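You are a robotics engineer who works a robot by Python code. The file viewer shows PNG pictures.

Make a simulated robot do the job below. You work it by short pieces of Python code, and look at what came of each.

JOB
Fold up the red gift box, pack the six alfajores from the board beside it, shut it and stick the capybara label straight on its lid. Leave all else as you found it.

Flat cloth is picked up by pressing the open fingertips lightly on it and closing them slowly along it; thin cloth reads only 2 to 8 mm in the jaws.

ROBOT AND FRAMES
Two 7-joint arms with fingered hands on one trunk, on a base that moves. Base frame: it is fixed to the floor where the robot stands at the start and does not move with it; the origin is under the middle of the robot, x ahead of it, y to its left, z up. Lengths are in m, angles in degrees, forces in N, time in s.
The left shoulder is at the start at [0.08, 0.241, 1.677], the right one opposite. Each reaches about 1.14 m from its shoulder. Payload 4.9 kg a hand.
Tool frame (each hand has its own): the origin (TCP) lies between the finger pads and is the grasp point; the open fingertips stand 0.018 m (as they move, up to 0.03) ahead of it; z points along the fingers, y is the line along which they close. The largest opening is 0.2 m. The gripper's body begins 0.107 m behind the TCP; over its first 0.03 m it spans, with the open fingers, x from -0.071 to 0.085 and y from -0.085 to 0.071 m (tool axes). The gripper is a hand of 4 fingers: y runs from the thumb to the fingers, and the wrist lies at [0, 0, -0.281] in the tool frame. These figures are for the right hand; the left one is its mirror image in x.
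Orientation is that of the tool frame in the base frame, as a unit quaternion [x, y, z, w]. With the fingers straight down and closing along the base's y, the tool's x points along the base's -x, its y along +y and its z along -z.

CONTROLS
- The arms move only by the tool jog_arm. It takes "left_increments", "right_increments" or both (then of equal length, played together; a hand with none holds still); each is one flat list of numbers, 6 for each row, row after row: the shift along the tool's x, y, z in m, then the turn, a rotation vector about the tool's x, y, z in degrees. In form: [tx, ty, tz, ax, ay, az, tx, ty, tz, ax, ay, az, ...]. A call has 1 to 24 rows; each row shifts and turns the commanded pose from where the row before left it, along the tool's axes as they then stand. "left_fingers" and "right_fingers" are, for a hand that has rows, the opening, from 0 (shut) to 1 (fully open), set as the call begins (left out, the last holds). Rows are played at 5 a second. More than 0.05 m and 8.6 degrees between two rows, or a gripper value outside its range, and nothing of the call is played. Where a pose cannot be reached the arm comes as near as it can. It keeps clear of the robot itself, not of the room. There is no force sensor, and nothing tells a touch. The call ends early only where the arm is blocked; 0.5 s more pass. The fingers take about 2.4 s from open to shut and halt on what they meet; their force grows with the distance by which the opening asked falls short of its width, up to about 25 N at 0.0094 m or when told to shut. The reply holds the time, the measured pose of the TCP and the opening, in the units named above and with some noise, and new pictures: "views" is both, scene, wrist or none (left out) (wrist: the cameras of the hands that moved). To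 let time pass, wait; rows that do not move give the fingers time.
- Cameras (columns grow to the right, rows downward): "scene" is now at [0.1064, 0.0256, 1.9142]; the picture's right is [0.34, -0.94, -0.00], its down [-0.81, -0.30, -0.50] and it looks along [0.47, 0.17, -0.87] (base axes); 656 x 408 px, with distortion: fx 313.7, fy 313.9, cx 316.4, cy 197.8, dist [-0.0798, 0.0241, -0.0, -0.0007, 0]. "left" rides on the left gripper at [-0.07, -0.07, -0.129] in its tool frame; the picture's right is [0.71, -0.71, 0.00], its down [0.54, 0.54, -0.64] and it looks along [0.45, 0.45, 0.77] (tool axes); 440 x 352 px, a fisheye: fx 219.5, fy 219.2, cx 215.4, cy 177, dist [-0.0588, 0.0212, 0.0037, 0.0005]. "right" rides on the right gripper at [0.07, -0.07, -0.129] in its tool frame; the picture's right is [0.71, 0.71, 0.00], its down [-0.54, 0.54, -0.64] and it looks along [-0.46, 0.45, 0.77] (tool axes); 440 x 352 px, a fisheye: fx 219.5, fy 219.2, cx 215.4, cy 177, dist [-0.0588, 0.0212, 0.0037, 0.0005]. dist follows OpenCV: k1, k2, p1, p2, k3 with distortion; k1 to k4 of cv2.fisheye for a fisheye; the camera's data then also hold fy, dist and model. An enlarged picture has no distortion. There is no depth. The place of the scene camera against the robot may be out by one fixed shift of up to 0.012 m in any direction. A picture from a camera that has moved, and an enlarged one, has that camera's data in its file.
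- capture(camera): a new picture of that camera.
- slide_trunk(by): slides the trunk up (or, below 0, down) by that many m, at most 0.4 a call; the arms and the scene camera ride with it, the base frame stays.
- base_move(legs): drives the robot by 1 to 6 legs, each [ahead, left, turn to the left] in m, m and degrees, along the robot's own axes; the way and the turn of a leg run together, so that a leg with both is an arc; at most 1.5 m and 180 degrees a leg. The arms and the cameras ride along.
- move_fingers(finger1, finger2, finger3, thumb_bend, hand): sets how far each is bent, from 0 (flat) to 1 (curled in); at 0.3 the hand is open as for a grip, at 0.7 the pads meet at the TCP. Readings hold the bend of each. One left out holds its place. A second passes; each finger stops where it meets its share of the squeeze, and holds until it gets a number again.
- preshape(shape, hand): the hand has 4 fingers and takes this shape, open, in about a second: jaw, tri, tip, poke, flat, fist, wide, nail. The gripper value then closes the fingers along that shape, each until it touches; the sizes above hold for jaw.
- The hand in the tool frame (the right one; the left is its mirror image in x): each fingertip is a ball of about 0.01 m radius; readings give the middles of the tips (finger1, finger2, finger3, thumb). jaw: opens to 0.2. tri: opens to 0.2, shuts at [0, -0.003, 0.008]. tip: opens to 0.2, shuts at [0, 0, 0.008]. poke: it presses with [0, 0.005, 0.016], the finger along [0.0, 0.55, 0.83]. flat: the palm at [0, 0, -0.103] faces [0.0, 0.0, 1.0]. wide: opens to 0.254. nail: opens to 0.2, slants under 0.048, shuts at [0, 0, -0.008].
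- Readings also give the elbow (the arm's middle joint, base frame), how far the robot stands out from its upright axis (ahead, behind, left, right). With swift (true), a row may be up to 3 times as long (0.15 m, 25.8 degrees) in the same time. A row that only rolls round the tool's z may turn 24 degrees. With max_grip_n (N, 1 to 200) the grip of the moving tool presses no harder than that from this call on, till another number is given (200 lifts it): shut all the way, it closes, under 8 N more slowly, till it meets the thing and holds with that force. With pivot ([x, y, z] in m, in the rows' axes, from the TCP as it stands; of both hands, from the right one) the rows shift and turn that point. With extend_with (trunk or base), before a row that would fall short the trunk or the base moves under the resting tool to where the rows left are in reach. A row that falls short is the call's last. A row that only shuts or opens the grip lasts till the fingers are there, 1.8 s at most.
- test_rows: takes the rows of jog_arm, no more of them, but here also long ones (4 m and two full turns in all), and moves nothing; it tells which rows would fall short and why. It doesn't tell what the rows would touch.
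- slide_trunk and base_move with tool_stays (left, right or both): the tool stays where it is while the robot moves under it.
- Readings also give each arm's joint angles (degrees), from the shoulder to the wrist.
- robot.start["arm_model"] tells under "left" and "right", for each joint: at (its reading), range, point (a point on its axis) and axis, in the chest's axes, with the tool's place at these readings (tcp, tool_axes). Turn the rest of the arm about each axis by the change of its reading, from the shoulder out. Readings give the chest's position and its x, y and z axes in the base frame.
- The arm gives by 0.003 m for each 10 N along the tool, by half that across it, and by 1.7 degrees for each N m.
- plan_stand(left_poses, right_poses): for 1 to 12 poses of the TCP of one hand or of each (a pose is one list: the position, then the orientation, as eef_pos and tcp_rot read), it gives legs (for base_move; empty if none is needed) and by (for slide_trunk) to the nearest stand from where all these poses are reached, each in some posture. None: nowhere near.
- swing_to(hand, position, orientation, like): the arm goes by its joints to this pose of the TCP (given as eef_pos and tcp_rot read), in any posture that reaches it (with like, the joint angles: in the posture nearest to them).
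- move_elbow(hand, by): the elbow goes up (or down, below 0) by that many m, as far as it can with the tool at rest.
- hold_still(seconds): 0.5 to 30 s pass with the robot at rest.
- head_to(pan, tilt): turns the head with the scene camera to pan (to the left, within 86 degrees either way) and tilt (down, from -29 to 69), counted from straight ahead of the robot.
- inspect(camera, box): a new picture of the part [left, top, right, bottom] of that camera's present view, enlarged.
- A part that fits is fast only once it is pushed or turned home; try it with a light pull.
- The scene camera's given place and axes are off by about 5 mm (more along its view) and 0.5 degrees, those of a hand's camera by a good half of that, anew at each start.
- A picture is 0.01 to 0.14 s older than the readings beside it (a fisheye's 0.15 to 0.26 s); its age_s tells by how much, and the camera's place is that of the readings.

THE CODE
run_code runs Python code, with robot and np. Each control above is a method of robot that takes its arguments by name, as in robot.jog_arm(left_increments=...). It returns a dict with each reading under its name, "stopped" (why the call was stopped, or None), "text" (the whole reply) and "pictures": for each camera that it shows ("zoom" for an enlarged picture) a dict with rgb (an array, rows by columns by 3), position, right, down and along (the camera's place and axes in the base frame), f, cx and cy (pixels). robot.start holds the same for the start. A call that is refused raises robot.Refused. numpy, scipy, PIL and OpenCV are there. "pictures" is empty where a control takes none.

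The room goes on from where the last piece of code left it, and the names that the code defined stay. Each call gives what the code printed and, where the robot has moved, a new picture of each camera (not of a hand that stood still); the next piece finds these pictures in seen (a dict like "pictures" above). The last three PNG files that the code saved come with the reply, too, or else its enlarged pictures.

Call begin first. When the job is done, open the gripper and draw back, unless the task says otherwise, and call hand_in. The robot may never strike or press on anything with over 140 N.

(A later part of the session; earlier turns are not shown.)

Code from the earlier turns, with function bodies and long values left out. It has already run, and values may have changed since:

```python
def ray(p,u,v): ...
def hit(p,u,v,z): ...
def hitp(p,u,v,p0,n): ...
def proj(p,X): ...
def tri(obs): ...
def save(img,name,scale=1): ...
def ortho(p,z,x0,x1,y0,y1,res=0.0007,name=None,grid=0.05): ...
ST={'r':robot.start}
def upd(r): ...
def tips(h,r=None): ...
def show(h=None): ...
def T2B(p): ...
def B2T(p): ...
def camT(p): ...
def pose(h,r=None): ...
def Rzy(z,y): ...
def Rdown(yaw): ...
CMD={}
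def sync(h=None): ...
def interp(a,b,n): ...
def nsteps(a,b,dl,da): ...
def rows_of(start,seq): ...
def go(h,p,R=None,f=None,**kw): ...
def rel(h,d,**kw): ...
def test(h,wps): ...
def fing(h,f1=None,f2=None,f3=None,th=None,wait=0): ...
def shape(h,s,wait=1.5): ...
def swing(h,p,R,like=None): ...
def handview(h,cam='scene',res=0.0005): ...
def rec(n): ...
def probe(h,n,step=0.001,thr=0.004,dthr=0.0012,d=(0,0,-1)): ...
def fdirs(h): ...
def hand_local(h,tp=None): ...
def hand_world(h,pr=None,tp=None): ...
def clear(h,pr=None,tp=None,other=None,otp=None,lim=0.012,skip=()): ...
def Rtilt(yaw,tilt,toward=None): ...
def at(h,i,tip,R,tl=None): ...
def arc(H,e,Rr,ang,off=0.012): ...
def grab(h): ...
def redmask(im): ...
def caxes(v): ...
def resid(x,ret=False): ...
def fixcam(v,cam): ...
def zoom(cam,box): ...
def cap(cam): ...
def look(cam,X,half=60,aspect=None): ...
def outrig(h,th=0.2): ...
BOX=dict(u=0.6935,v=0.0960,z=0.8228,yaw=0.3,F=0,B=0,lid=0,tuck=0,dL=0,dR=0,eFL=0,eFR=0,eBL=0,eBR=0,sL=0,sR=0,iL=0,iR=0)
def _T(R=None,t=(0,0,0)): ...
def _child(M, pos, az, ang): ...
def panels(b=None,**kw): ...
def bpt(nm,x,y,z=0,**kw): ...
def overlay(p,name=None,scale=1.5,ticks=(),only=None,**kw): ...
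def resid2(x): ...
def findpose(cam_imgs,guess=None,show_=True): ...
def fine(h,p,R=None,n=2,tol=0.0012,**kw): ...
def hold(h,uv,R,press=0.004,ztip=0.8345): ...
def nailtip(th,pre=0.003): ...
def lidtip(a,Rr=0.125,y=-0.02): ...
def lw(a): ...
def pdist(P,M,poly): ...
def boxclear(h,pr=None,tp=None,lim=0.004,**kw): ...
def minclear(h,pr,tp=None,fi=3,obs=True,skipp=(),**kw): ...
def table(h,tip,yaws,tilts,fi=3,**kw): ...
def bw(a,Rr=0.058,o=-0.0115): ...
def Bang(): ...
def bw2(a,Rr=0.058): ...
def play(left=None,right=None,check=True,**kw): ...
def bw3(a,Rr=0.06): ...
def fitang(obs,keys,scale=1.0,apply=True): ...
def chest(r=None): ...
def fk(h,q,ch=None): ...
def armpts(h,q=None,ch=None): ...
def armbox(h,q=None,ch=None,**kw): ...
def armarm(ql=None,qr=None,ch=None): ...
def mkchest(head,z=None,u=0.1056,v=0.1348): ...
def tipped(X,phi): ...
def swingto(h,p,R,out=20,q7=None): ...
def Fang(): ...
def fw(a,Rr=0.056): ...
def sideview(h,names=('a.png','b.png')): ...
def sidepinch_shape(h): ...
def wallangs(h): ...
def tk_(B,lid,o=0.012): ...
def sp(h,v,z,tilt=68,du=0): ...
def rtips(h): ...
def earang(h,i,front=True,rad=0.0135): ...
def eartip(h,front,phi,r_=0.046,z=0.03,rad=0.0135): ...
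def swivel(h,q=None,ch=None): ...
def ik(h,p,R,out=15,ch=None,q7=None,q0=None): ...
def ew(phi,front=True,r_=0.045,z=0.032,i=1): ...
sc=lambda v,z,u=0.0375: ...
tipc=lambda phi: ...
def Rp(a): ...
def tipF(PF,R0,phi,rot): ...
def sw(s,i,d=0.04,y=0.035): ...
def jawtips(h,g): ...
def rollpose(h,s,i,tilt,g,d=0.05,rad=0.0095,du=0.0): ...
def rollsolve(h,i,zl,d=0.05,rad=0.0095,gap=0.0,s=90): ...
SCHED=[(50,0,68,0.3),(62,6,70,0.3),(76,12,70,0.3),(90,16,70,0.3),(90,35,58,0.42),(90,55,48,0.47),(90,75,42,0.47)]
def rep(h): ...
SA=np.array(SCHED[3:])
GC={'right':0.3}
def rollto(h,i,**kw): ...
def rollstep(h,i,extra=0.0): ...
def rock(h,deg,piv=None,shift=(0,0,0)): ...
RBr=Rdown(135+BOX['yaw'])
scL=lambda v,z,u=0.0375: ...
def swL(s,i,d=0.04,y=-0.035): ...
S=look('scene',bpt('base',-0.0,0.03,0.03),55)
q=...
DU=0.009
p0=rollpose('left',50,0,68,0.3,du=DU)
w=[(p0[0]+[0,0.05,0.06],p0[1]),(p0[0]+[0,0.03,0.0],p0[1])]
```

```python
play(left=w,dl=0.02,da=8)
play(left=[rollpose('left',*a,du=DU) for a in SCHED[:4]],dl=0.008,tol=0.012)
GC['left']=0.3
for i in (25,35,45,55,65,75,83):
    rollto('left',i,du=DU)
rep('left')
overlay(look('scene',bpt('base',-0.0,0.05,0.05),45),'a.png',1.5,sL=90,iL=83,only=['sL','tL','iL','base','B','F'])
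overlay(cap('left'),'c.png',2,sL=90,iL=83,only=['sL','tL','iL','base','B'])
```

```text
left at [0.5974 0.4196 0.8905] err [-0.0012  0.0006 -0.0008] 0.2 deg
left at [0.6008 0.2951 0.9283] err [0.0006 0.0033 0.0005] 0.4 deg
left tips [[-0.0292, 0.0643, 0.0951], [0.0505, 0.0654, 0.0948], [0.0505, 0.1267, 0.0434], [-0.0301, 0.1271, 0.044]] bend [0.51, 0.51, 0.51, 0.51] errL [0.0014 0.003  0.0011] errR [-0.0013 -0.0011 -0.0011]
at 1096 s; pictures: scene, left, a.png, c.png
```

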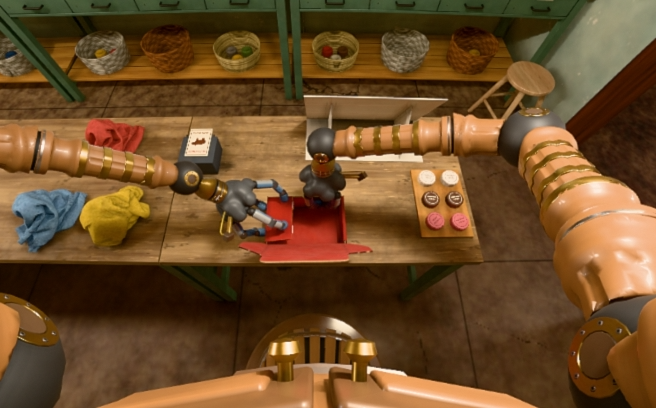

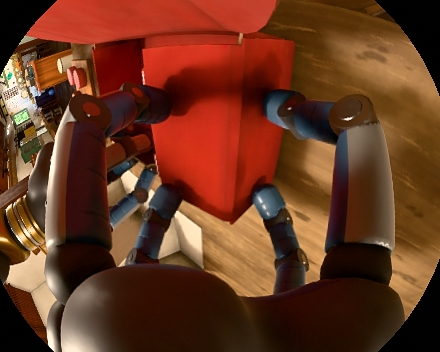

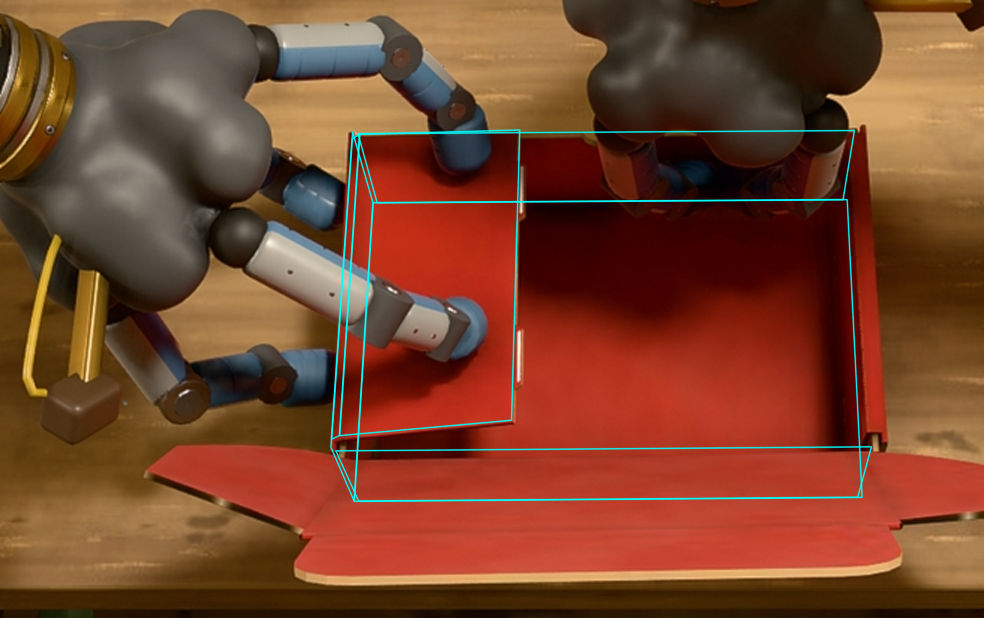

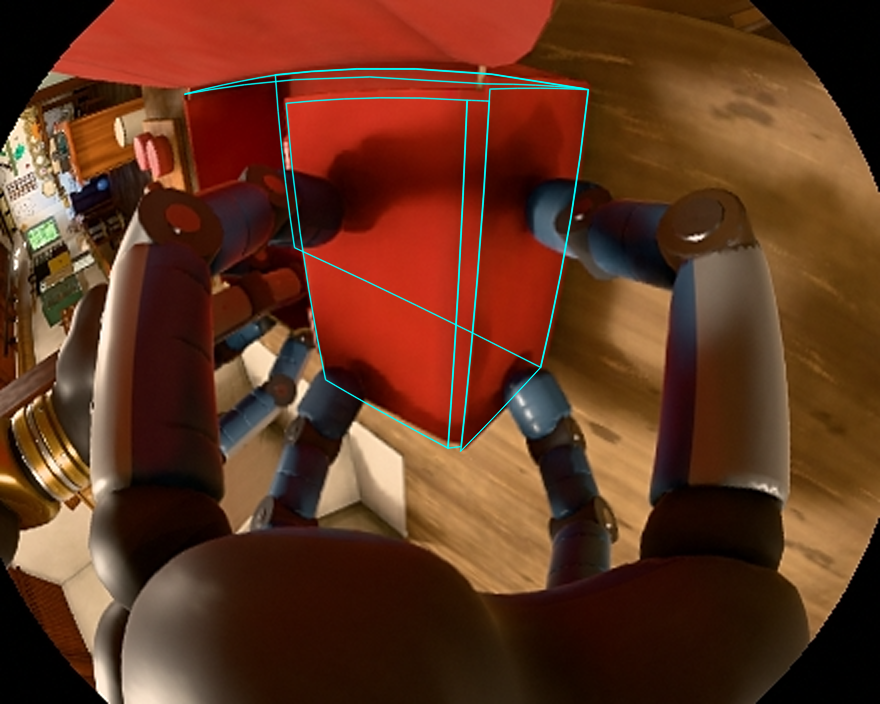

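```python
rel('right',[0.002,0,-0.001],quiet=True)
for i in (90,97,104,111,118,125):
    rollto('left',i,du=DU)
rep('left'); print(GC)
overlay(look('scene',bpt('base',-0.0,0.05,0.05),45),'a.png',1.5,sL=90,iL=125,only=['sL','tL','iL','base','B','F'])
overlay(cap('left'),'c.png',2,sL=90,iL=125,only=['sL','tL','iL','base','B'])
```

```text
left tips [[-0.0232, 0.0634, 0.0594], [0.0454, 0.0635, 0.0583], [0.0432, 0.1284, 0.0323], [-0.0258, 0.1284, 0.0316]] bend [0.55, 0.55, 0.55, 0.53] errL [0.0009 0.0014 0.0012] errR [-0.0015 -0.0003 -0.0011]
{'right': 0.2, 'left': 0.36624999999999996}
at 1104 s; pictures: scene, left, a.png, c.png
```

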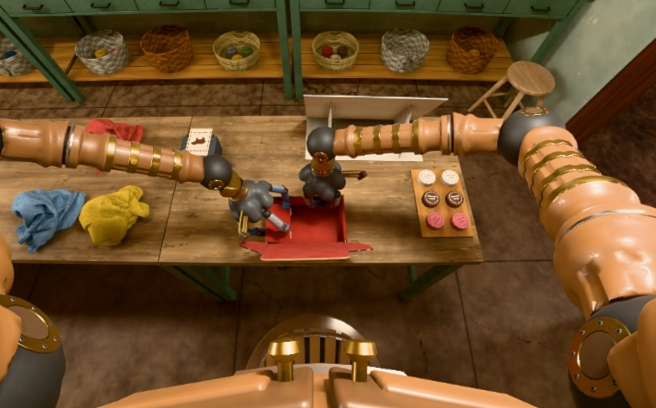

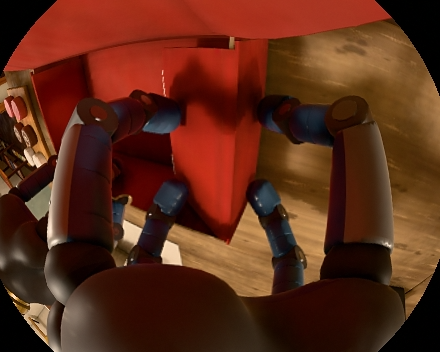

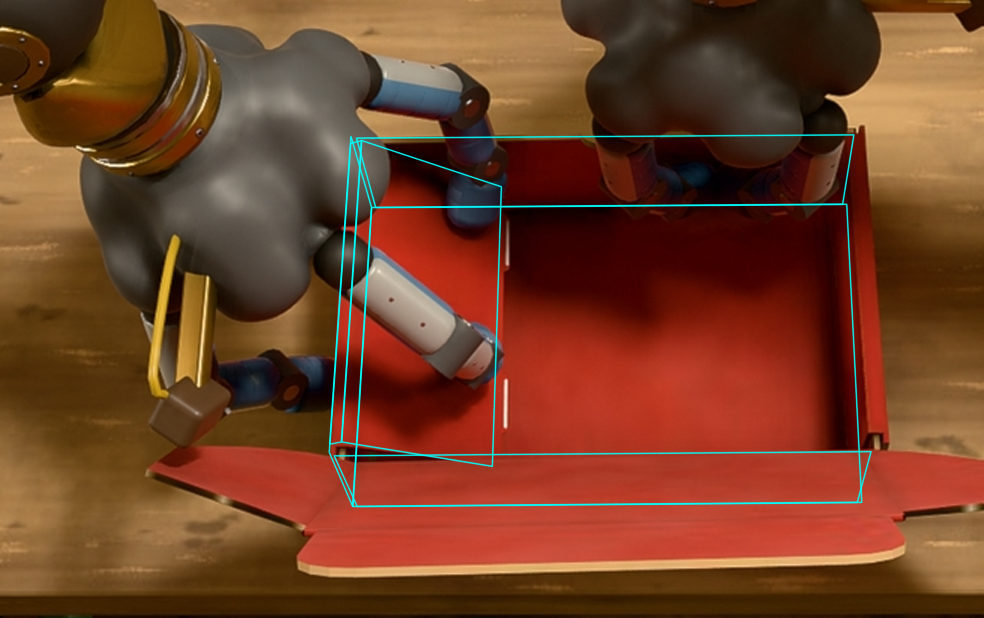

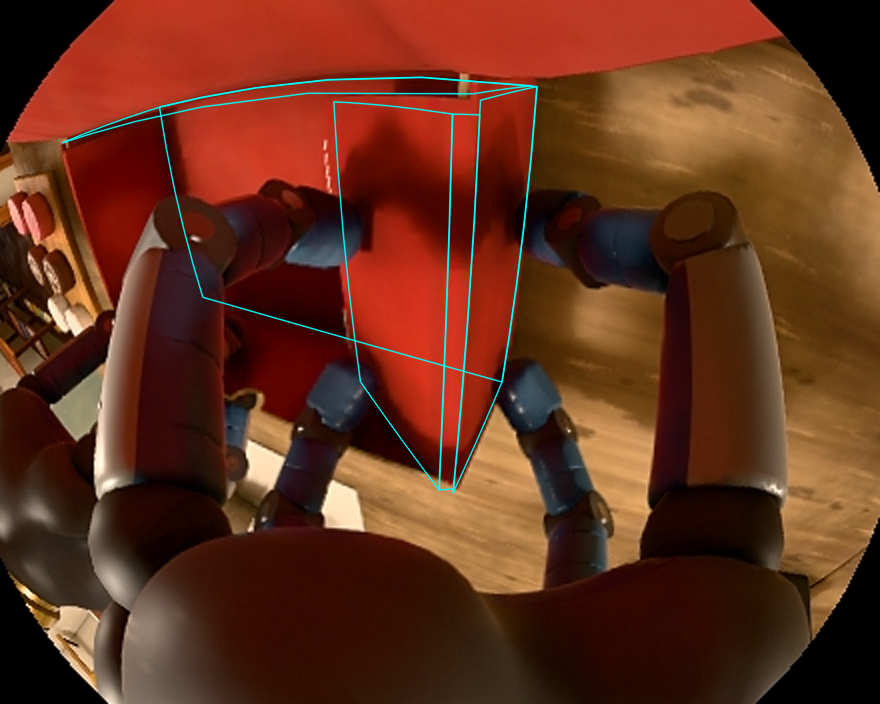

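```python
def rollstep(h,i,extra=0.0,**kw):
    t=np.interp(i,SA[:,1],SA[:,2]); g=float(np.interp(i,SA[:,1],SA[:,3])); b=0.7-0.1*g/0.255
    pr=rollpose(h,90,i,t,g,**kw); go(h,pr[0],pr[1],dl=0.004,da=3,tol=0.012,quiet=True)
    fing(h,f3=b,th=b); fing(h,f1=b+extra,f2=b+extra); print(i,round(b,3)); rep(h)
for i in (135,144,152,160): rollstep('left',i,du=DU*0.7)
rel('left',[0,0.004,0],dl=0.002,tol=0.012,quiet=True)
fing('left',0.75,0.75,0.75,0.75,wait=0.5); rep('left')
overlay(look('left',bpt('base',0,0.09,0.04),100),'c.png',1.6,sL=90,iL=165,only=['sL','tL','iL','base'])
S=look('scene',bpt('base',-0.02,0.09,0.03),25); overlay(S,'b.png',1.2,sL=90,iL=165,only=['sL','tL','iL','base'])
```

```text
135 0.573
left tips [[-0.0218, 0.0721, 0.0468], [0.0364, 0.0681, 0.0488], [0.0396, 0.1272, 0.0296], [-0.0249, 0.1265, 0.0286]] bend [0.58, 0.57, 0.56, 0.57] errL [0.0007 0.0017 0.0013] errR [-0.0018 -0.0013  0.0002]
144 0.591
left tips [[-0.0154, 0.078, 0.0396], [0.0298, 0.0795, 0.0411], [0.0353, 0.1265, 0.0277], [-0.0191, 0.1258, 0.028]] bend [0.6, 0.61, 0.58, 0.6] errL [0.0009 0.0034 0.0011] errR [-0.0016 -0.0013  0.0003]
152 0.606
left tips [[-0.0162, 0.0825, 0.0363], [0.0314, 0.0794, 0.0364], [0.0305, 0.127, 0.0274], [-0.0178, 0.1275, 0.0277]] bend [0.62, 0.6, 0.6, 0.59] errL [0.     0.003  0.0006] errR [-0.0016 -0.0013  0.0003]
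160 0.624
left tips [[-0.017, 0.0831, 0.0303], [0.0294, 0.0823, 0.0315], [0.0296, 0.1273, 0.0243], [-0.017, 0.127, 0.0208]] bend [0.61, 0.61, 0.6, 0.63] errL [-0.0004  0.002  -0.0003] errR [-0.002  -0.0015  0.0002]
left tips [[-0.0159, 0.089, 0.0311], [0.0248, 0.0885, 0.0332], [0.022, 0.1278, 0.0269], [-0.0102, 0.1274, 0.0235]] bend [0.6, 0.61, 0.64, 0.7] errL [-0.0015  0.0053  0.0033] errR [-0.0003 -0.0006  0.0006]
at 1123 s; pictures: scene, left, c.png, b.png
```

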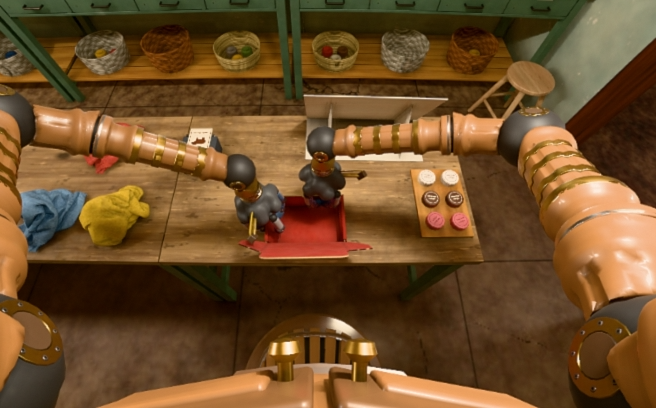

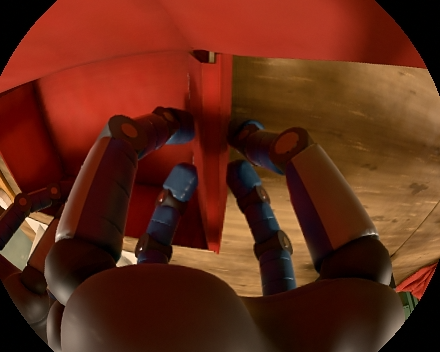

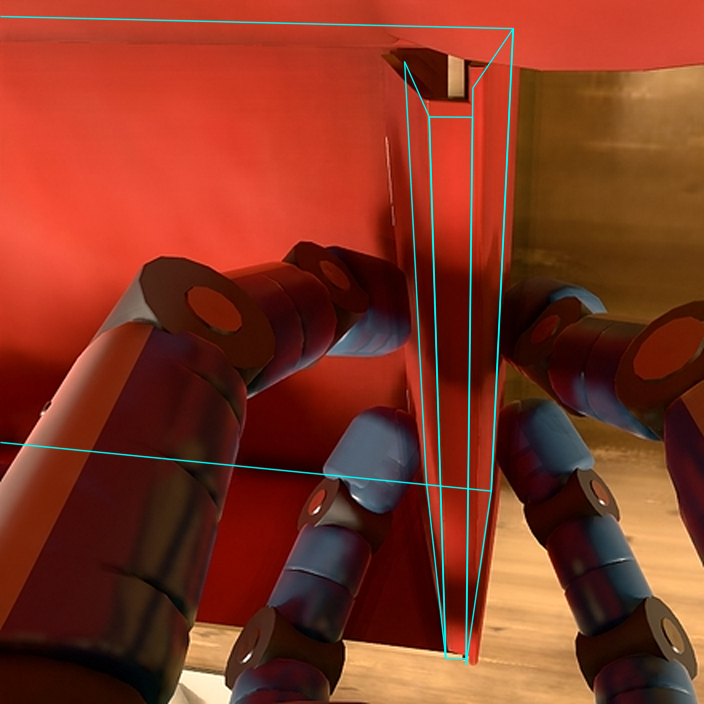

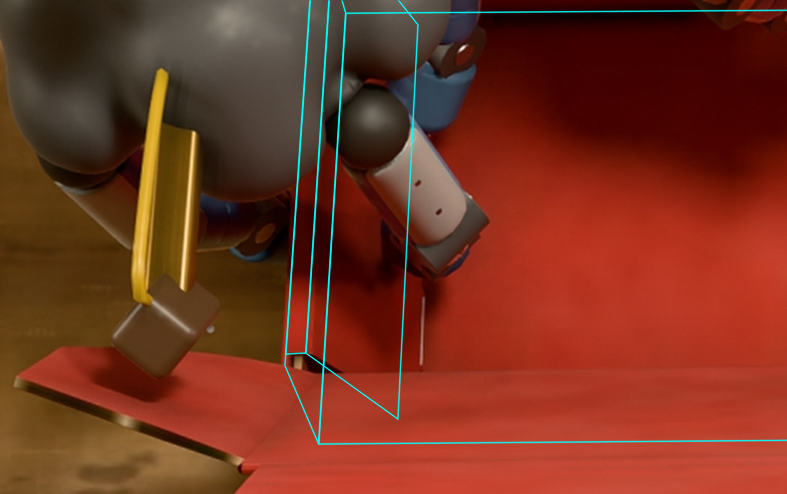

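```python
fing('left',0.6,0.6,0.6,0.6); rep('left')
pr=rollpose('left',90,160,5,0.24,d=0.059,du=0.005); go('left',pr[0],pr[1],dl=0.003,da=2,tol=0.012,quiet=True); rep('left')
for k in range(3):
    fing('left',*[0.75+0.01*k]*4,wait=0.5); rep('left')
    if k<2: rel('left',[0,0.002,0],dl=0.002,tol=0.012,quiet=True)
overlay(look('left',bpt('base',0,0.09,0.04),100),'c.png',1.6,sL=90,iL=170,only=['sL','tL','iL','base'])
S=look('scene',bpt('base',-0.02,0.09,0.03),25); overlay(S,'b.png',1.2,sL=90,iL=170,only=['sL','tL','iL','base'])
```

```text
left tips [[-0.0175, 0.0842, 0.0323], [0.0256, 0.0845, 0.0306], [0.0292, 0.129, 0.0223], [-0.0264, 0.1397, 0.0194]] bend [0.6, 0.61, 0.61, 0.58] errL [-0.0002  0.0015 -0.0004] errR [-0.0003 -0.0005  0.0007]
left tips [[-0.0191, 0.0821, 0.0244], [0.0269, 0.08, 0.0225], [0.0255, 0.1274, 0.0158], [-0.028, 0.1383, 0.0146]] bend [0.6, 0.6, 0.61, 0.58] errL [-0.0005  0.0034  0.0008] errR [-0.0003 -0.0005  0.0007]
left tips [[-0.0175, 0.0846, 0.0235], [0.0259, 0.0854, 0.0193], [0.0244, 0.1278, 0.0167], [-0.0137, 0.1264, 0.0147]] bend [0.6, 0.6, 0.61, 0.7] errL [-0.0004  0.0052  0.0025] errR [-0.0001 -0.0008  0.0006]
left tips [[-0.0165, 0.0839, 0.021], [0.0254, 0.0822, 0.0185], [0.0199, 0.1252, 0.0189], [-0.011, 0.1232, 0.0161]] bend [0.6, 0.59, 0.64, 0.7] errL [-0.0007  0.0033  0.002 ] errR [-0.0001 -0.0025  0.0006]
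left tips [[-0.0168, 0.0829, 0.0189], [0.0254, 0.083, 0.017], [0.0161, 0.1251, 0.0192], [-0.0107, 0.1239, 0.0177]] bend [0.59, 0.58, 0.66, 0.69] errL [-0.0018  0.0037  0.0017] errR [-0.0002 -0.0025  0.0006]
at 1133 s; pictures: scene, left, c.png, b.png
```

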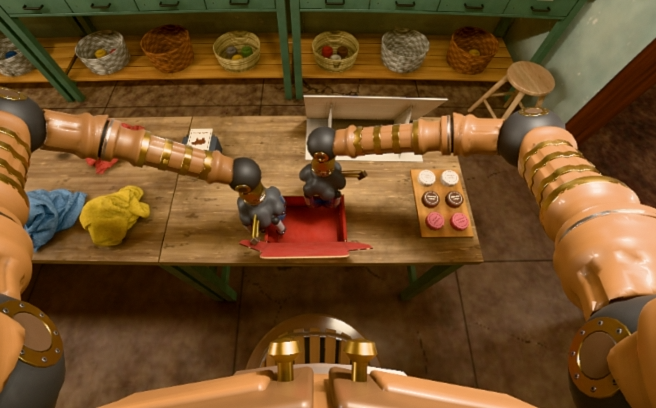

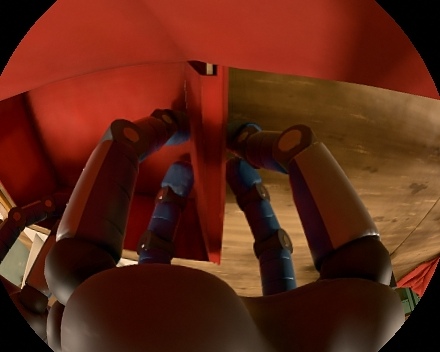

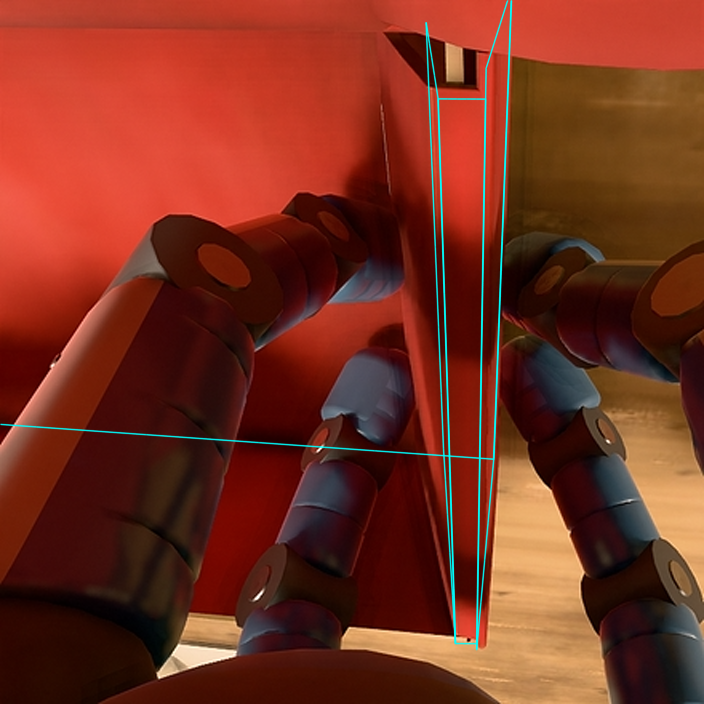

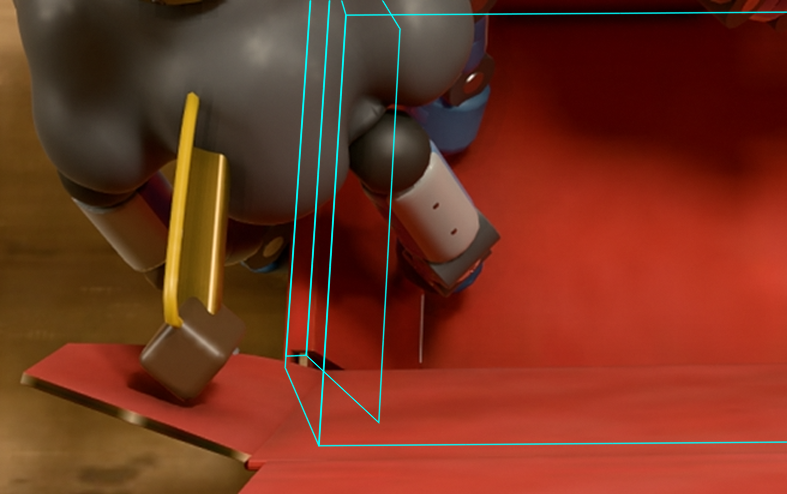

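```python
for k in range(3):
    rock('left',3.5); rep('left')
for k in range(3):
    fing('left',*[0.78+0.01*k]*4,wait=0.5); rep('left')
overlay(look('left',bpt('base',0,0.09,0.04),100),'c.png',1.6,sL=90,iL=170,only=['sL','tL','iL','base'])
S=look('scene',bpt('base',-0.02,0.09,0.03),25); overlay(S,'b.png',1.2,sL=90,iL=170,only=['sL','tL','iL','base'])
```

```text
left tips [[-0.0144, 0.0846, 0.0216], [0.0269, 0.0837, 0.0197], [0.0177, 0.126, 0.0195], [-0.0079, 0.1245, 0.0194]] bend [0.59, 0.58, 0.66, 0.68] errL [-0.0002  0.0045  0.0019] errR [ 0.     -0.0028  0.0006]
left tips [[-0.0147, 0.0851, 0.0204], [0.0268, 0.0844, 0.0187], [0.0173, 0.1255, 0.0174], [-0.0069, 0.1249, 0.0165]] bend [0.59, 0.58, 0.66, 0.68] errL [-0.0004  0.0049 -0.0012] errR [ 0.0003 -0.003   0.0006]
left tips [[-0.0157, 0.0858, 0.0226], [0.0254, 0.0859, 0.0201], [0.0163, 0.1257, 0.0181], [-0.0072, 0.1251, 0.019]] bend [0.59, 0.58, 0.66, 0.68] errL [-0.0014  0.005  -0.0005] errR [ 0.0005 -0.0035  0.001 ]
left tips [[-0.0146, 0.0859, 0.0233], [0.0245, 0.0852, 0.0208], [0.0122, 0.1241, 0.0192], [-0.0074, 0.1233, 0.0187]] bend [0.6, 0.58, 0.68, 0.69] errL [-0.0026  0.0048 -0.0011] errR [ 0.0006 -0.0036  0.001 ]
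left tips [[-0.0137, 0.0875, 0.0226], [0.0245, 0.0854, 0.0208], [0.0106, 0.1248, 0.0198], [-0.0073, 0.1228, 0.0184]] bend [0.6, 0.58, 0.69, 0.69] errL [-0.0026  0.005  -0.0011] errR [ 0.0008 -0.0037  0.001 ]
left tips [[-0.0143, 0.0869, 0.0215], [0.0231, 0.0871, 0.0209], [0.0106, 0.1249, 0.0198], [-0.0073, 0.1229, 0.0191]] bend [0.6, 0.58, 0.69, 0.69] errL [-0.0026  0.0051 -0.0011] errR [ 0.0008 -0.0038  0.0011]
at 1142 s; pictures: scene, left, c.png, b.png
```

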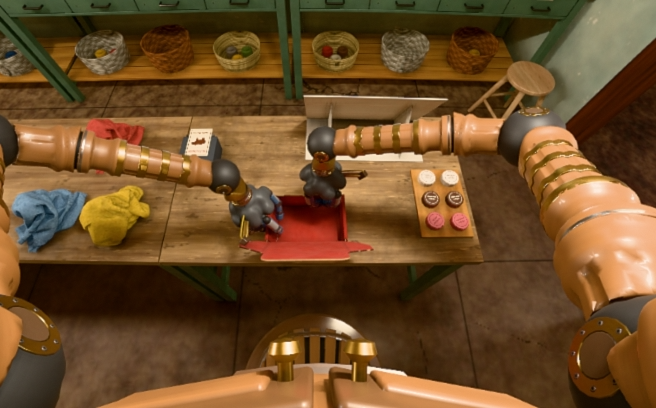

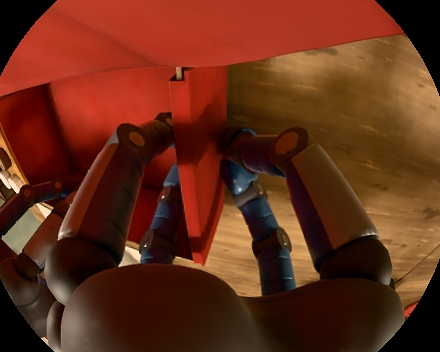

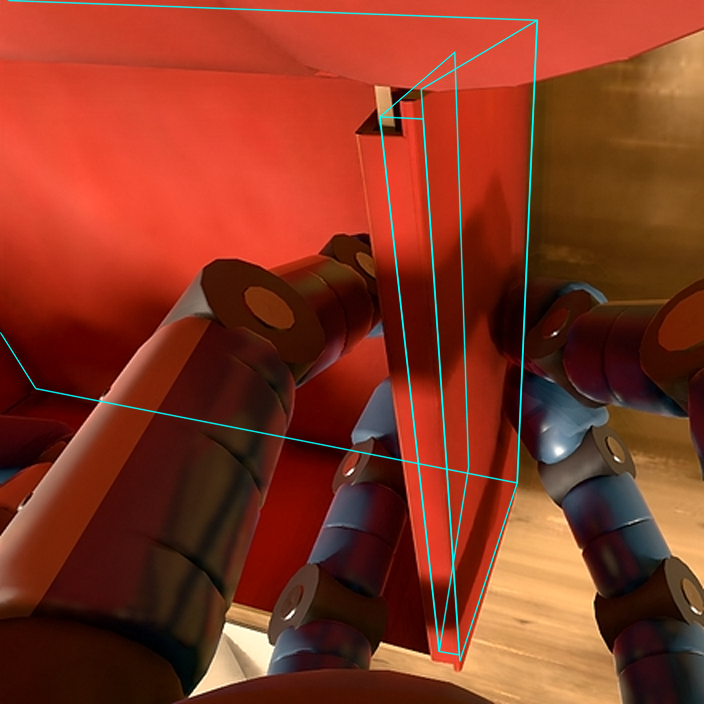

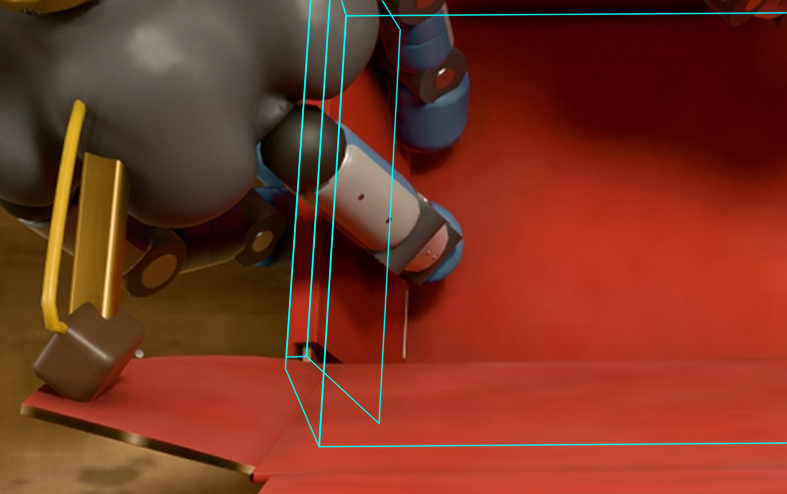

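```python
for k in range(3):
    rel('left',[0,0.005,0.0005],dl=0.002,tol=0.012,quiet=True); rep('left')
    fing('left',*[0.81+0.01*k]*4,wait=0.5); rep('left')
S=look('scene',bpt('base',-0.02,0.09,0.03),25); overlay(S,'b.png',1.2,sL=90,iL=178,only=['sL','tL','iL','base'])
```

```text
left tips [[-0.0137, 0.0907, 0.023], [0.0251, 0.0903, 0.022], [0.0119, 0.1258, 0.0215], [-0.0043, 0.125, 0.0207]] bend [0.6, 0.58, 0.7, 0.69] errL [-0.0014  0.0036 -0.001 ] errR [ 0.0005 -0.0032  0.0014]
left tips [[-0.0124, 0.0915, 0.0222], [0.0267, 0.09, 0.0199], [0.0137, 0.1269, 0.0208], [-0.0027, 0.1263, 0.021]] bend [0.6, 0.58, 0.7, 0.69] errL [-0.0001  0.0045 -0.0018] errR [ 0.0006 -0.0032  0.0013]
left tips [[-0.0109, 0.0947, 0.0254], [0.0283, 0.0933, 0.0232], [0.015, 0.1288, 0.0246], [0.0003, 0.1271, 0.0243]] bend [0.6, 0.58, 0.7, 0.69] errL [0.0014 0.0028 0.0009] errR [-0.0002 -0.0011  0.0019]
left tips [[-0.011, 0.0952, 0.0259], [0.0286, 0.0943, 0.0246], [0.0148, 0.1293, 0.0251], [0.001, 0.1277, 0.0261]] bend [0.6, 0.58, 0.7, 0.69] errL [0.0012 0.0032 0.0014] errR [-0.0001 -0.0012  0.002 ]
left tips [[-0.0117, 0.0976, 0.0265], [0.026, 0.0962, 0.0248], [0.0127, 0.1305, 0.0258], [-0.0016, 0.1289, 0.0275]] bend [0.6, 0.58, 0.7, 0.69] errL [-0.0015  0.0001  0.0011] errR [-0.0006 -0.0009  0.0018]
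left tips [[-0.0118, 0.0997, 0.0257], [0.0273, 0.0985, 0.024], [0.0148, 0.1323, 0.0262], [0.0017, 0.1307, 0.0263]] bend [0.61, 0.58, 0.71, 0.69] errL [-0.0002  0.0024  0.0004] errR [-0.0003 -0.0007  0.0016]
at 1152 s; pictures: scene, left, b.png
```

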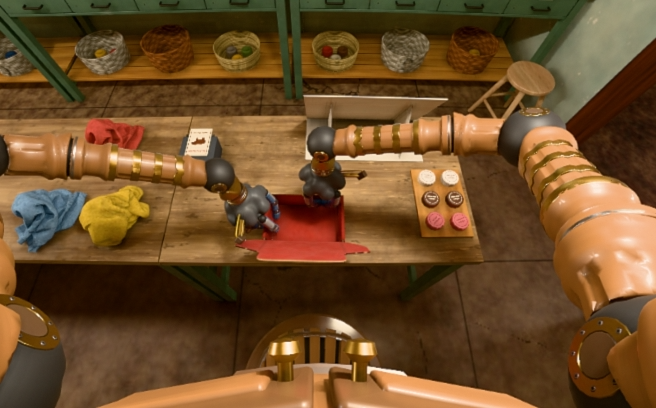

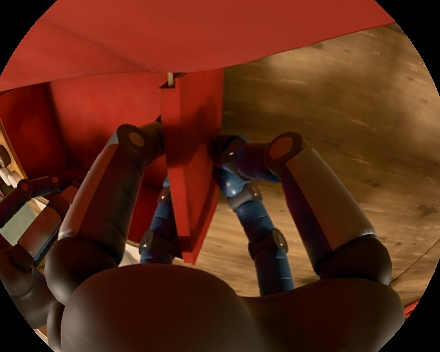

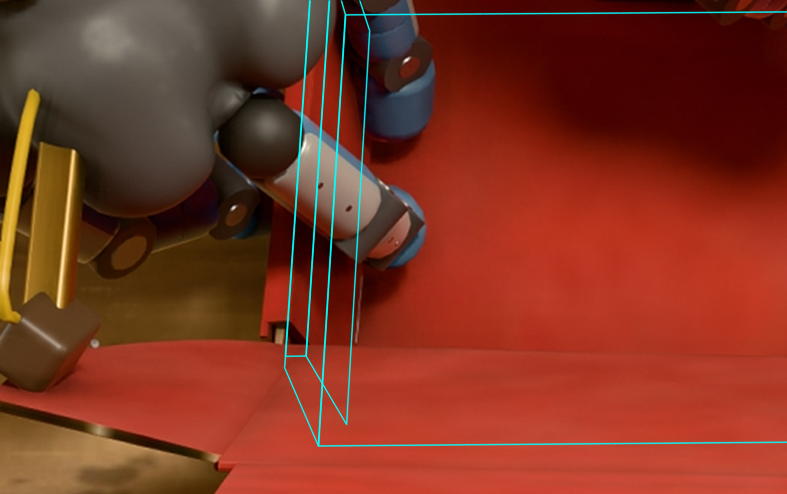

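```python
def gapw(h):
    T=tips(h); return round(float(np.linalg.norm((T[:2].mean(0)-T[2:].mean(0))[1:2])),4)
rel('left',[0,-0.003,-0.003],dl=0.002,tol=0.012,quiet=True); rep('left')
for k in range(3):
    fing('left',*[0.84+0.01*k]*4,wait=0.5); rep('left'); print(gapw('left'),np.round(ST['r']['left_fingertips'],4).tolist())
    rock('left',2.5)
S=look('scene',bpt('base',-0.02,0.09,0.03),25); overlay(S,'b.png',1.2,sL=90,iL=178,only=['sL','tL','iL','base'])
```

```text
left tips [[-0.0092, 0.0988, 0.0231], [0.0272, 0.097, 0.0218], [0.0152, 0.1298, 0.0244], [0.0022, 0.1283, 0.0245]] bend [0.61, 0.58, 0.71, 0.69] errL [0.0003 0.0029 0.0016] errR [ 0.0008 -0.0006  0.0016]
left tips [[-0.0098, 0.1005, 0.0238], [0.0256, 0.1, 0.0225], [0.0152, 0.1297, 0.0248], [0.0021, 0.1283, 0.0244]] bend [0.62, 0.59, 0.71, 0.69] errL [0.0002 0.0029 0.0015] errR [ 0.0009 -0.0008  0.0016]
0.0287 [[-0.0264, 0.0049, 0.0132], [-0.0015, 0.03, 0.0145], [0.011, 0.0028, 0.0046], [0.0008, -0.0056, 0.0054]]
left tips [[-0.0076, 0.1039, 0.0245], [0.024, 0.1021, 0.021], [0.0163, 0.1296, 0.0236], [0.003, 0.1278, 0.0245]] bend [0.63, 0.61, 0.71, 0.68] errL [0.0008 0.0035 0.0002] errR [ 0.001  -0.001   0.0015]
0.0257 [[-0.0237, 0.0042, 0.0115], [-0.0019, 0.027, 0.0155], [0.0107, 0.0036, 0.0048], [-0.0001, -0.0044, 0.0045]]
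left tips [[-0.0075, 0.1048, 0.0248], [0.0211, 0.1028, 0.0233], [0.0157, 0.1293, 0.0232], [0.0024, 0.1277, 0.0243]] bend [0.63, 0.62, 0.71, 0.68] errL [ 0.0003  0.0033 -0.0001] errR [ 0.0011 -0.0008  0.0014]
0.0247 [[-0.0224, 0.0041, 0.0116], [-0.0031, 0.0252, 0.0134], [0.0107, 0.0036, 0.0048], [-0.0001, -0.0044, 0.0045]]
at 1161 s; pictures: scene, left, b.png
```

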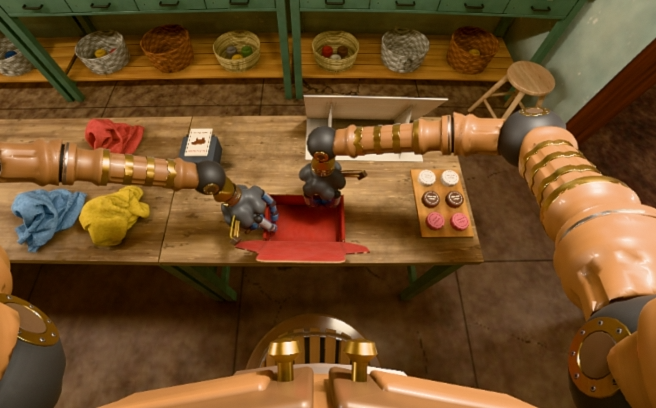

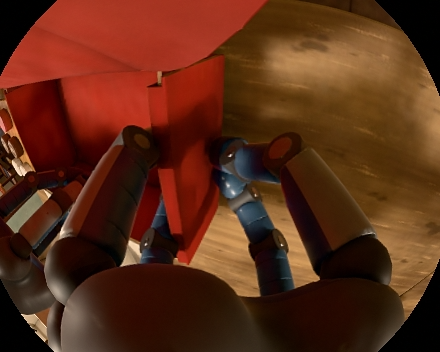

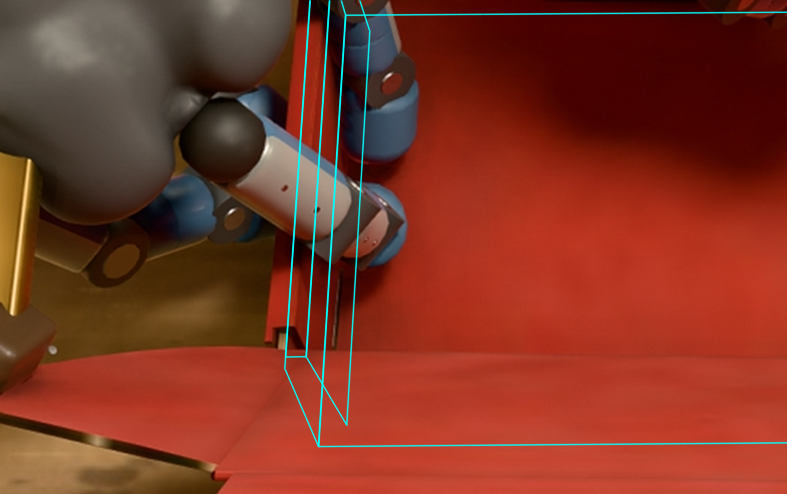

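```python
for k in range(3):
    rock('left',-3.5)
rep('left')
fing('left',f1=0.57,f2=0.57,wait=0.5); rep('left')
S=look('scene',bpt('base',-0.02,0.09,0.03),25); save(S['rgb'],'b.png',1.2)
fing('left',f3=0.58,th=0.58,wait=0.5); sync('left')
p,R=CMD['left']
play(left=[(p+[0.003,0.008,0.075],R),(p+[0.02,0.06,0.11],R)],dl=0.015)
S=look('scene',bpt('base',0,0.0,0.03),50); overlay(S,'a.png',1.5,sL=90,iL=180)
Rr=look('right',bpt('base',0,0.1,0.01),45); save(Rr['rgb'],'c.png',2)
```

```text
left tips [[-0.005, 0.1052, 0.0225], [0.0201, 0.1037, 0.0222], [0.018, 0.1289, 0.0242], [0.0032, 0.1281, 0.026]] bend [0.64, 0.63, 0.71, 0.68] errL [0.0011 0.0037 0.0008] errR [-0.0001 -0.0023  0.0009]
left tips [[-0.0253, 0.0921, 0.0295], [0.0385, 0.0904, 0.0288], [0.0165, 0.1272, 0.024], [0.0006, 0.1281, 0.0247]] bend [0.56, 0.56, 0.71, 0.68] errL [0.0009 0.0015 0.001 ] errR [-0.0011 -0.0018 -0.0006]
left at [0.6143 0.3511 0.9609] err [-0.0029  0.0022 -0.0003] 0.2 deg
at 1171 s; pictures: scene, left, b.png, a.png, c.png
```

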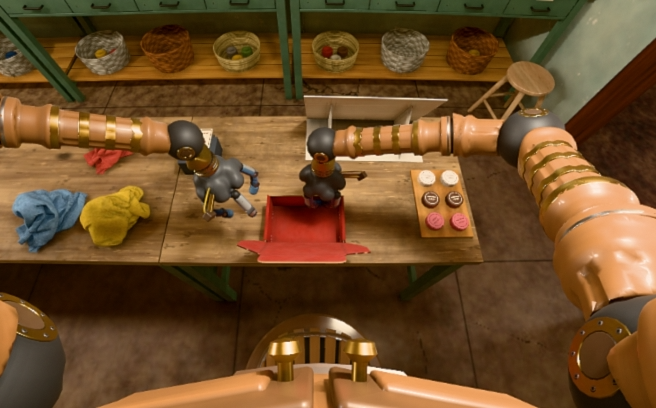

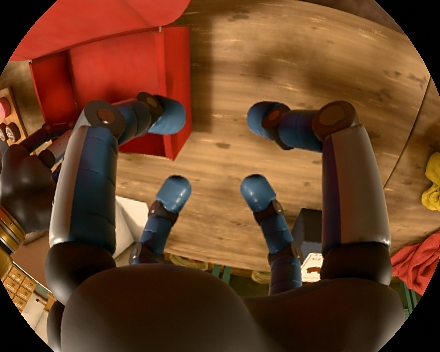

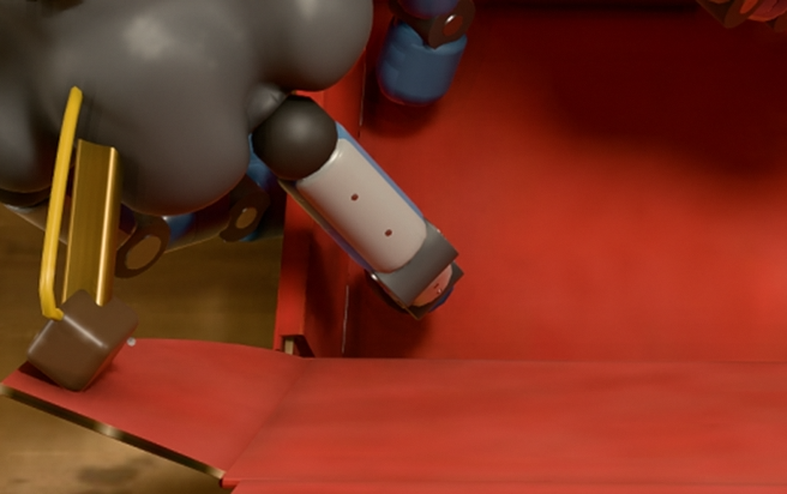

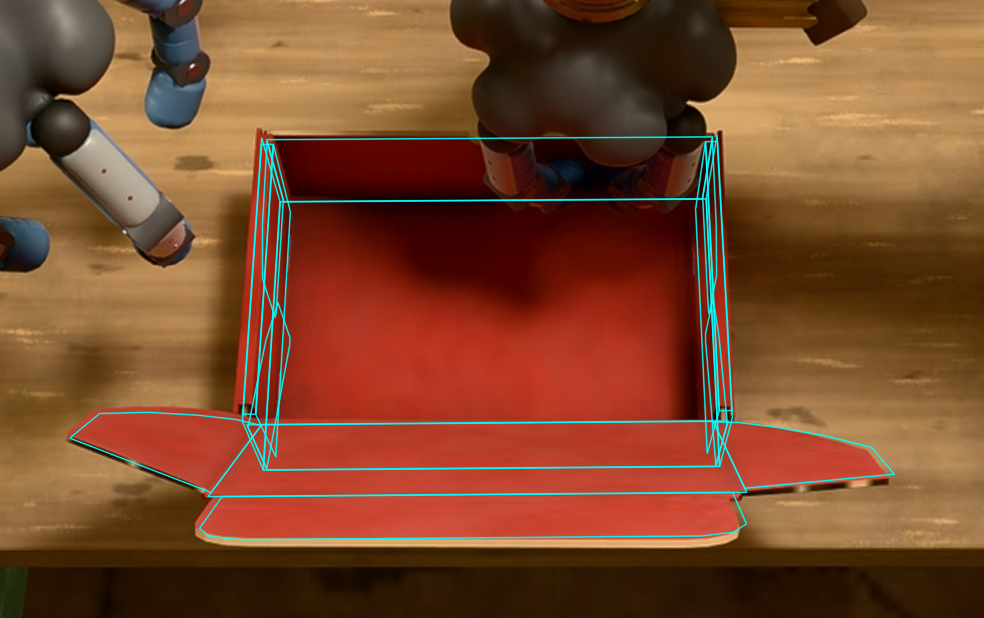

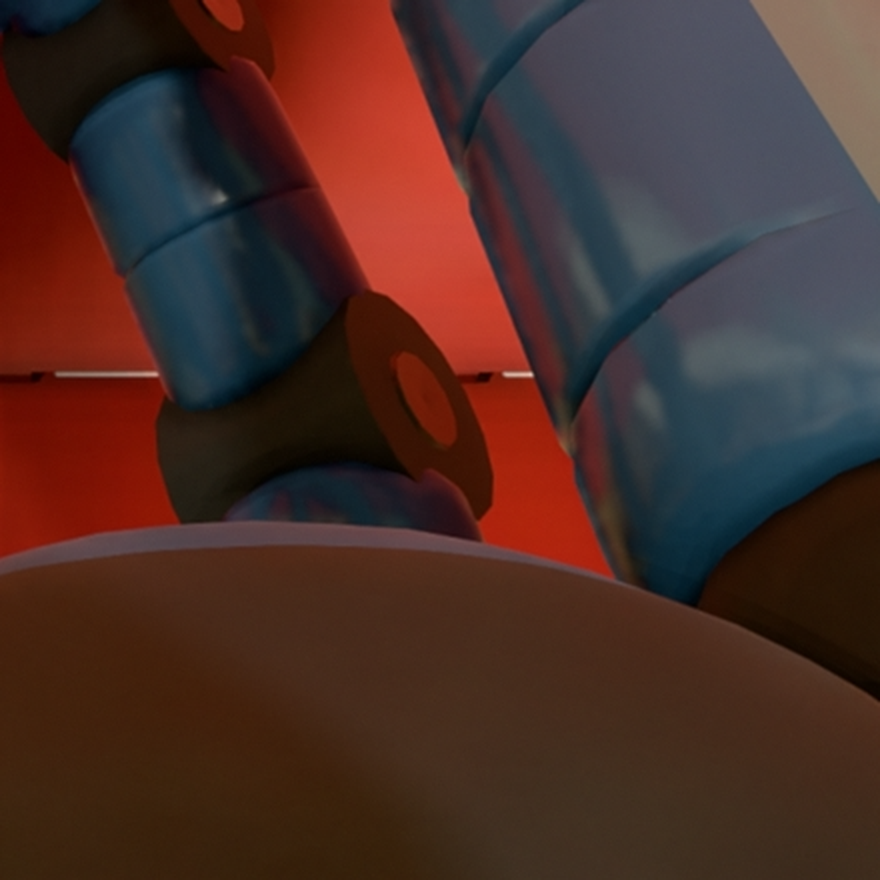

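```python
BOX.update(sL=90,iL=180,eBL=90,eBR=90)
go('right',CMD['right'][0]+[0,0,0.001],f=0.2,quiet=True); upd(robot.hold_still(seconds=1.0)); sync('right')
p,R=CMD['right']
play(right=[(p+[0,0,0.07],RBr),(np.array([0.64,-0.07,0.97]),RBr)],dl=0.02)
shape('left','poke',1.5); shape('right','poke',1.5); print(ST['r']['left_fingertips'],ST['r']['right_fingertips'])
S=look('scene',bpt('base',0,0.0,0.03),45); overlay(S,'a.png',1.5,only=['base','F','sL','sR','B']); save(S['rgb'],'b.png',1.5)
```

```text
right at [ 0.6394 -0.072   0.9692] err [-0.0006 -0.002  -0.0008] 0.1 deg
[[-0.034, -0.0001, -0.0387], [0.0002, 0.0338, -0.0393], [0.0342, 0.0001, -0.0389], [0.0014, 0.0, 0.0082]] [[0.0341, -0.0006, -0.0396], [-0.0003, 0.0343, -0.0386], [-0.0342, -0.0008, -0.0395], [-0.0002, 0.0002, 0.0079]]
at 1183 s; pictures: scene, right, left, a.png, b.png
```

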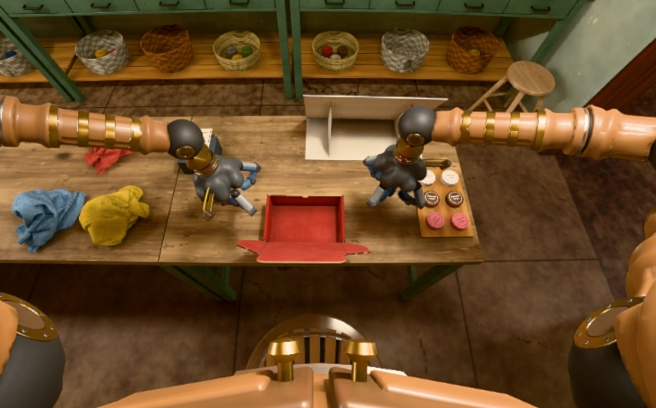

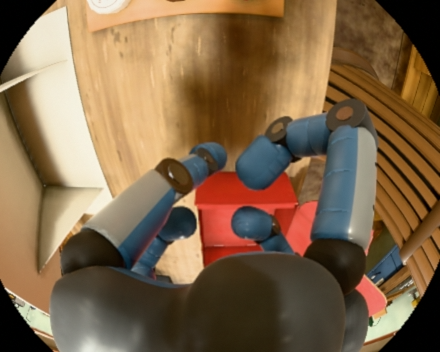

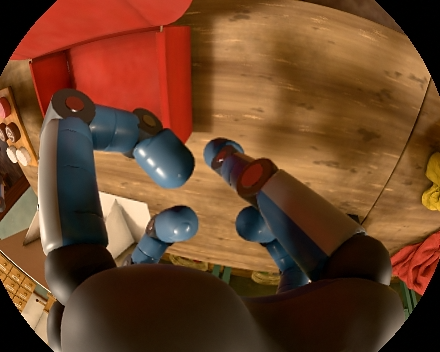

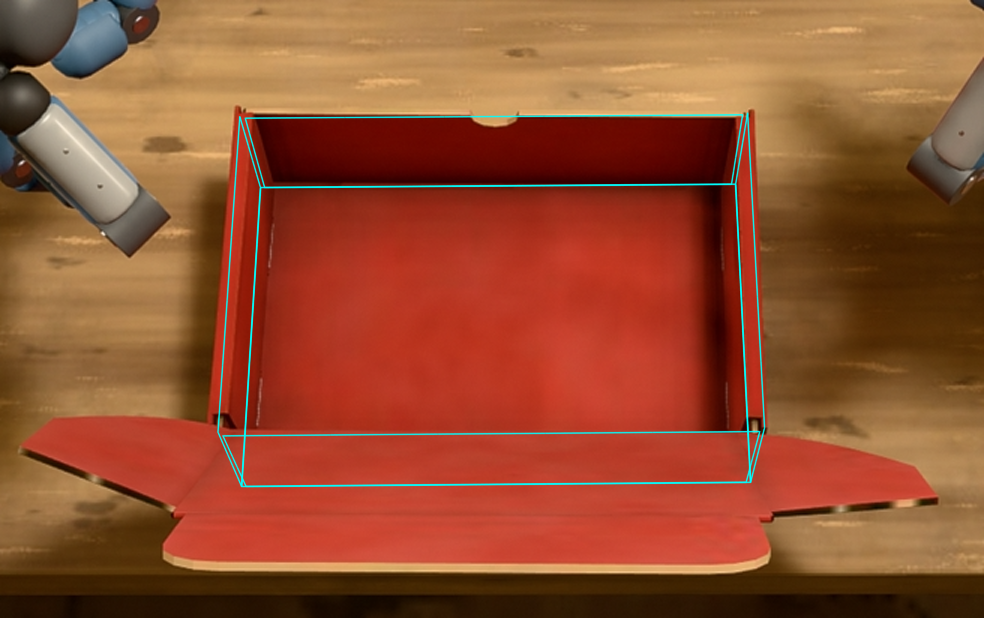

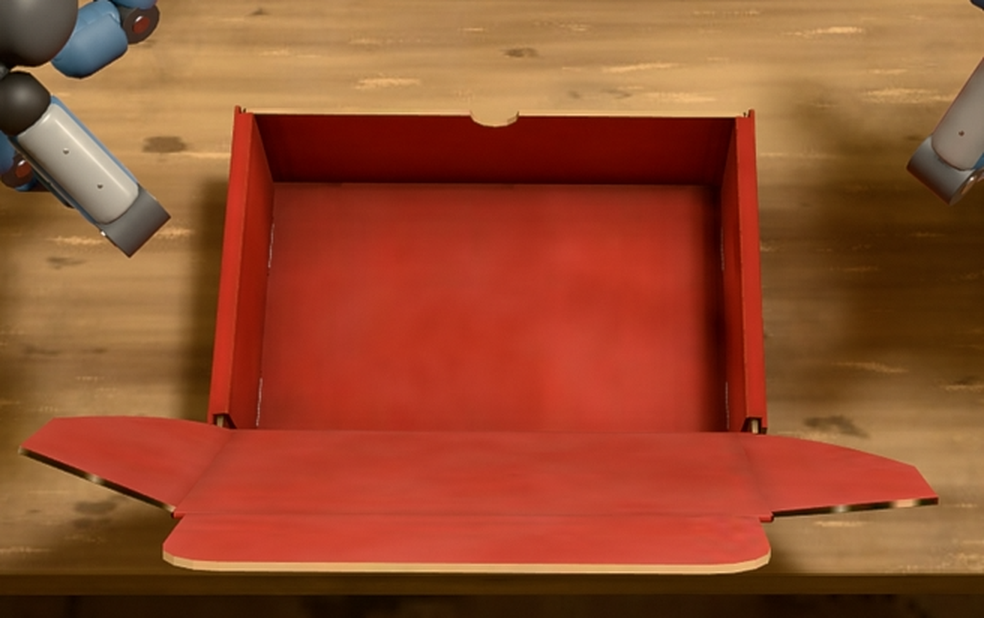

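```python
def fittray(S,pts,s=1.5):
    fitang([(S,'sL',.074,-.0745)+tuple(pts[0])+(s,),(S,'sR',.074,.0745)+tuple(pts[1])+(s,),(S,'sL',.074,.0745)+tuple(pts[2])+(s,),(S,'sR',.074,-.0745)+tuple(pts[3])+(s,)],['u','v','yaw'])
fittray(S,[(237,106),(752,110),(210,424),(765,431)])
def pressstrip(h,u=0.005):
    sg=1 if h=='left' else -1; R=Rdown(BOX['yaw'])
    tl=np.array(ST['r'][h+'_fingertips'][3])
    P=lambda z: at(h,3,bpt('base',u,sg*0.1105,z),R,tl=tl)
    print(boxclear(h,P(0.08),lim=0.004))
    play(**{h:[(P(0.14)[0]+[0.01,sg*0.03,0],R),P(0.11)]},dl=0.02,da=8,quiet=True)
    fine(h,P(0.092)[0],R,dl=0.01)
    for k in range(7):
        rel(h,[0,0,-0.002],dl=0.002,quiet=True,tol=0.012)
        t=tips(h)[3]-bpt('base',0,0,0); print(k,t.round(4),'lag %.4f'%(pose(h)[0][2]-CMD[h][0][2]),np.round(ST['r'][h+'_fingertips'][3],4))
        if pose(h)[0][2]-CMD[h][0][2]>0.0045: break
pressstrip('left')
Lf=cap('left'); save(Lf['rgb'],'a.png',2)
```

```text
{'u': np.float64(0.5952), 'v': np.float64(0.166), 'yaw': np.float64(-0.0449)} res mm [2.3 1.9 1.7 2.6]
{'sL:thT': -0.003, 'tL:thT': -0.005, 'iL:thT': -0.005}
left fine err [-0.0019 -0.0005  0.0013]
0 [0.0032 0.1111 0.0909] lag 0.0009 [0.0014 0.     0.0082]
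1 [0.0034 0.1103 0.0891] lag 0.0011 [0.0014 0.     0.0082]
2 [0.0047 0.111  0.0873] lag 0.0002 [0.0006 0.0016 0.0071]
3 [0.0032 0.1099 0.0872] lag 0.0021 [0.0006 0.0016 0.0071]
4 [0.0057 0.1095 0.0867] lag 0.0036 [0.0006 0.0016 0.0071]
5 [0.006  0.1094 0.0863] lag 0.0052 [0.0006 0.0016 0.0071]
at 1191 s; pictures: scene, left, a.png
```

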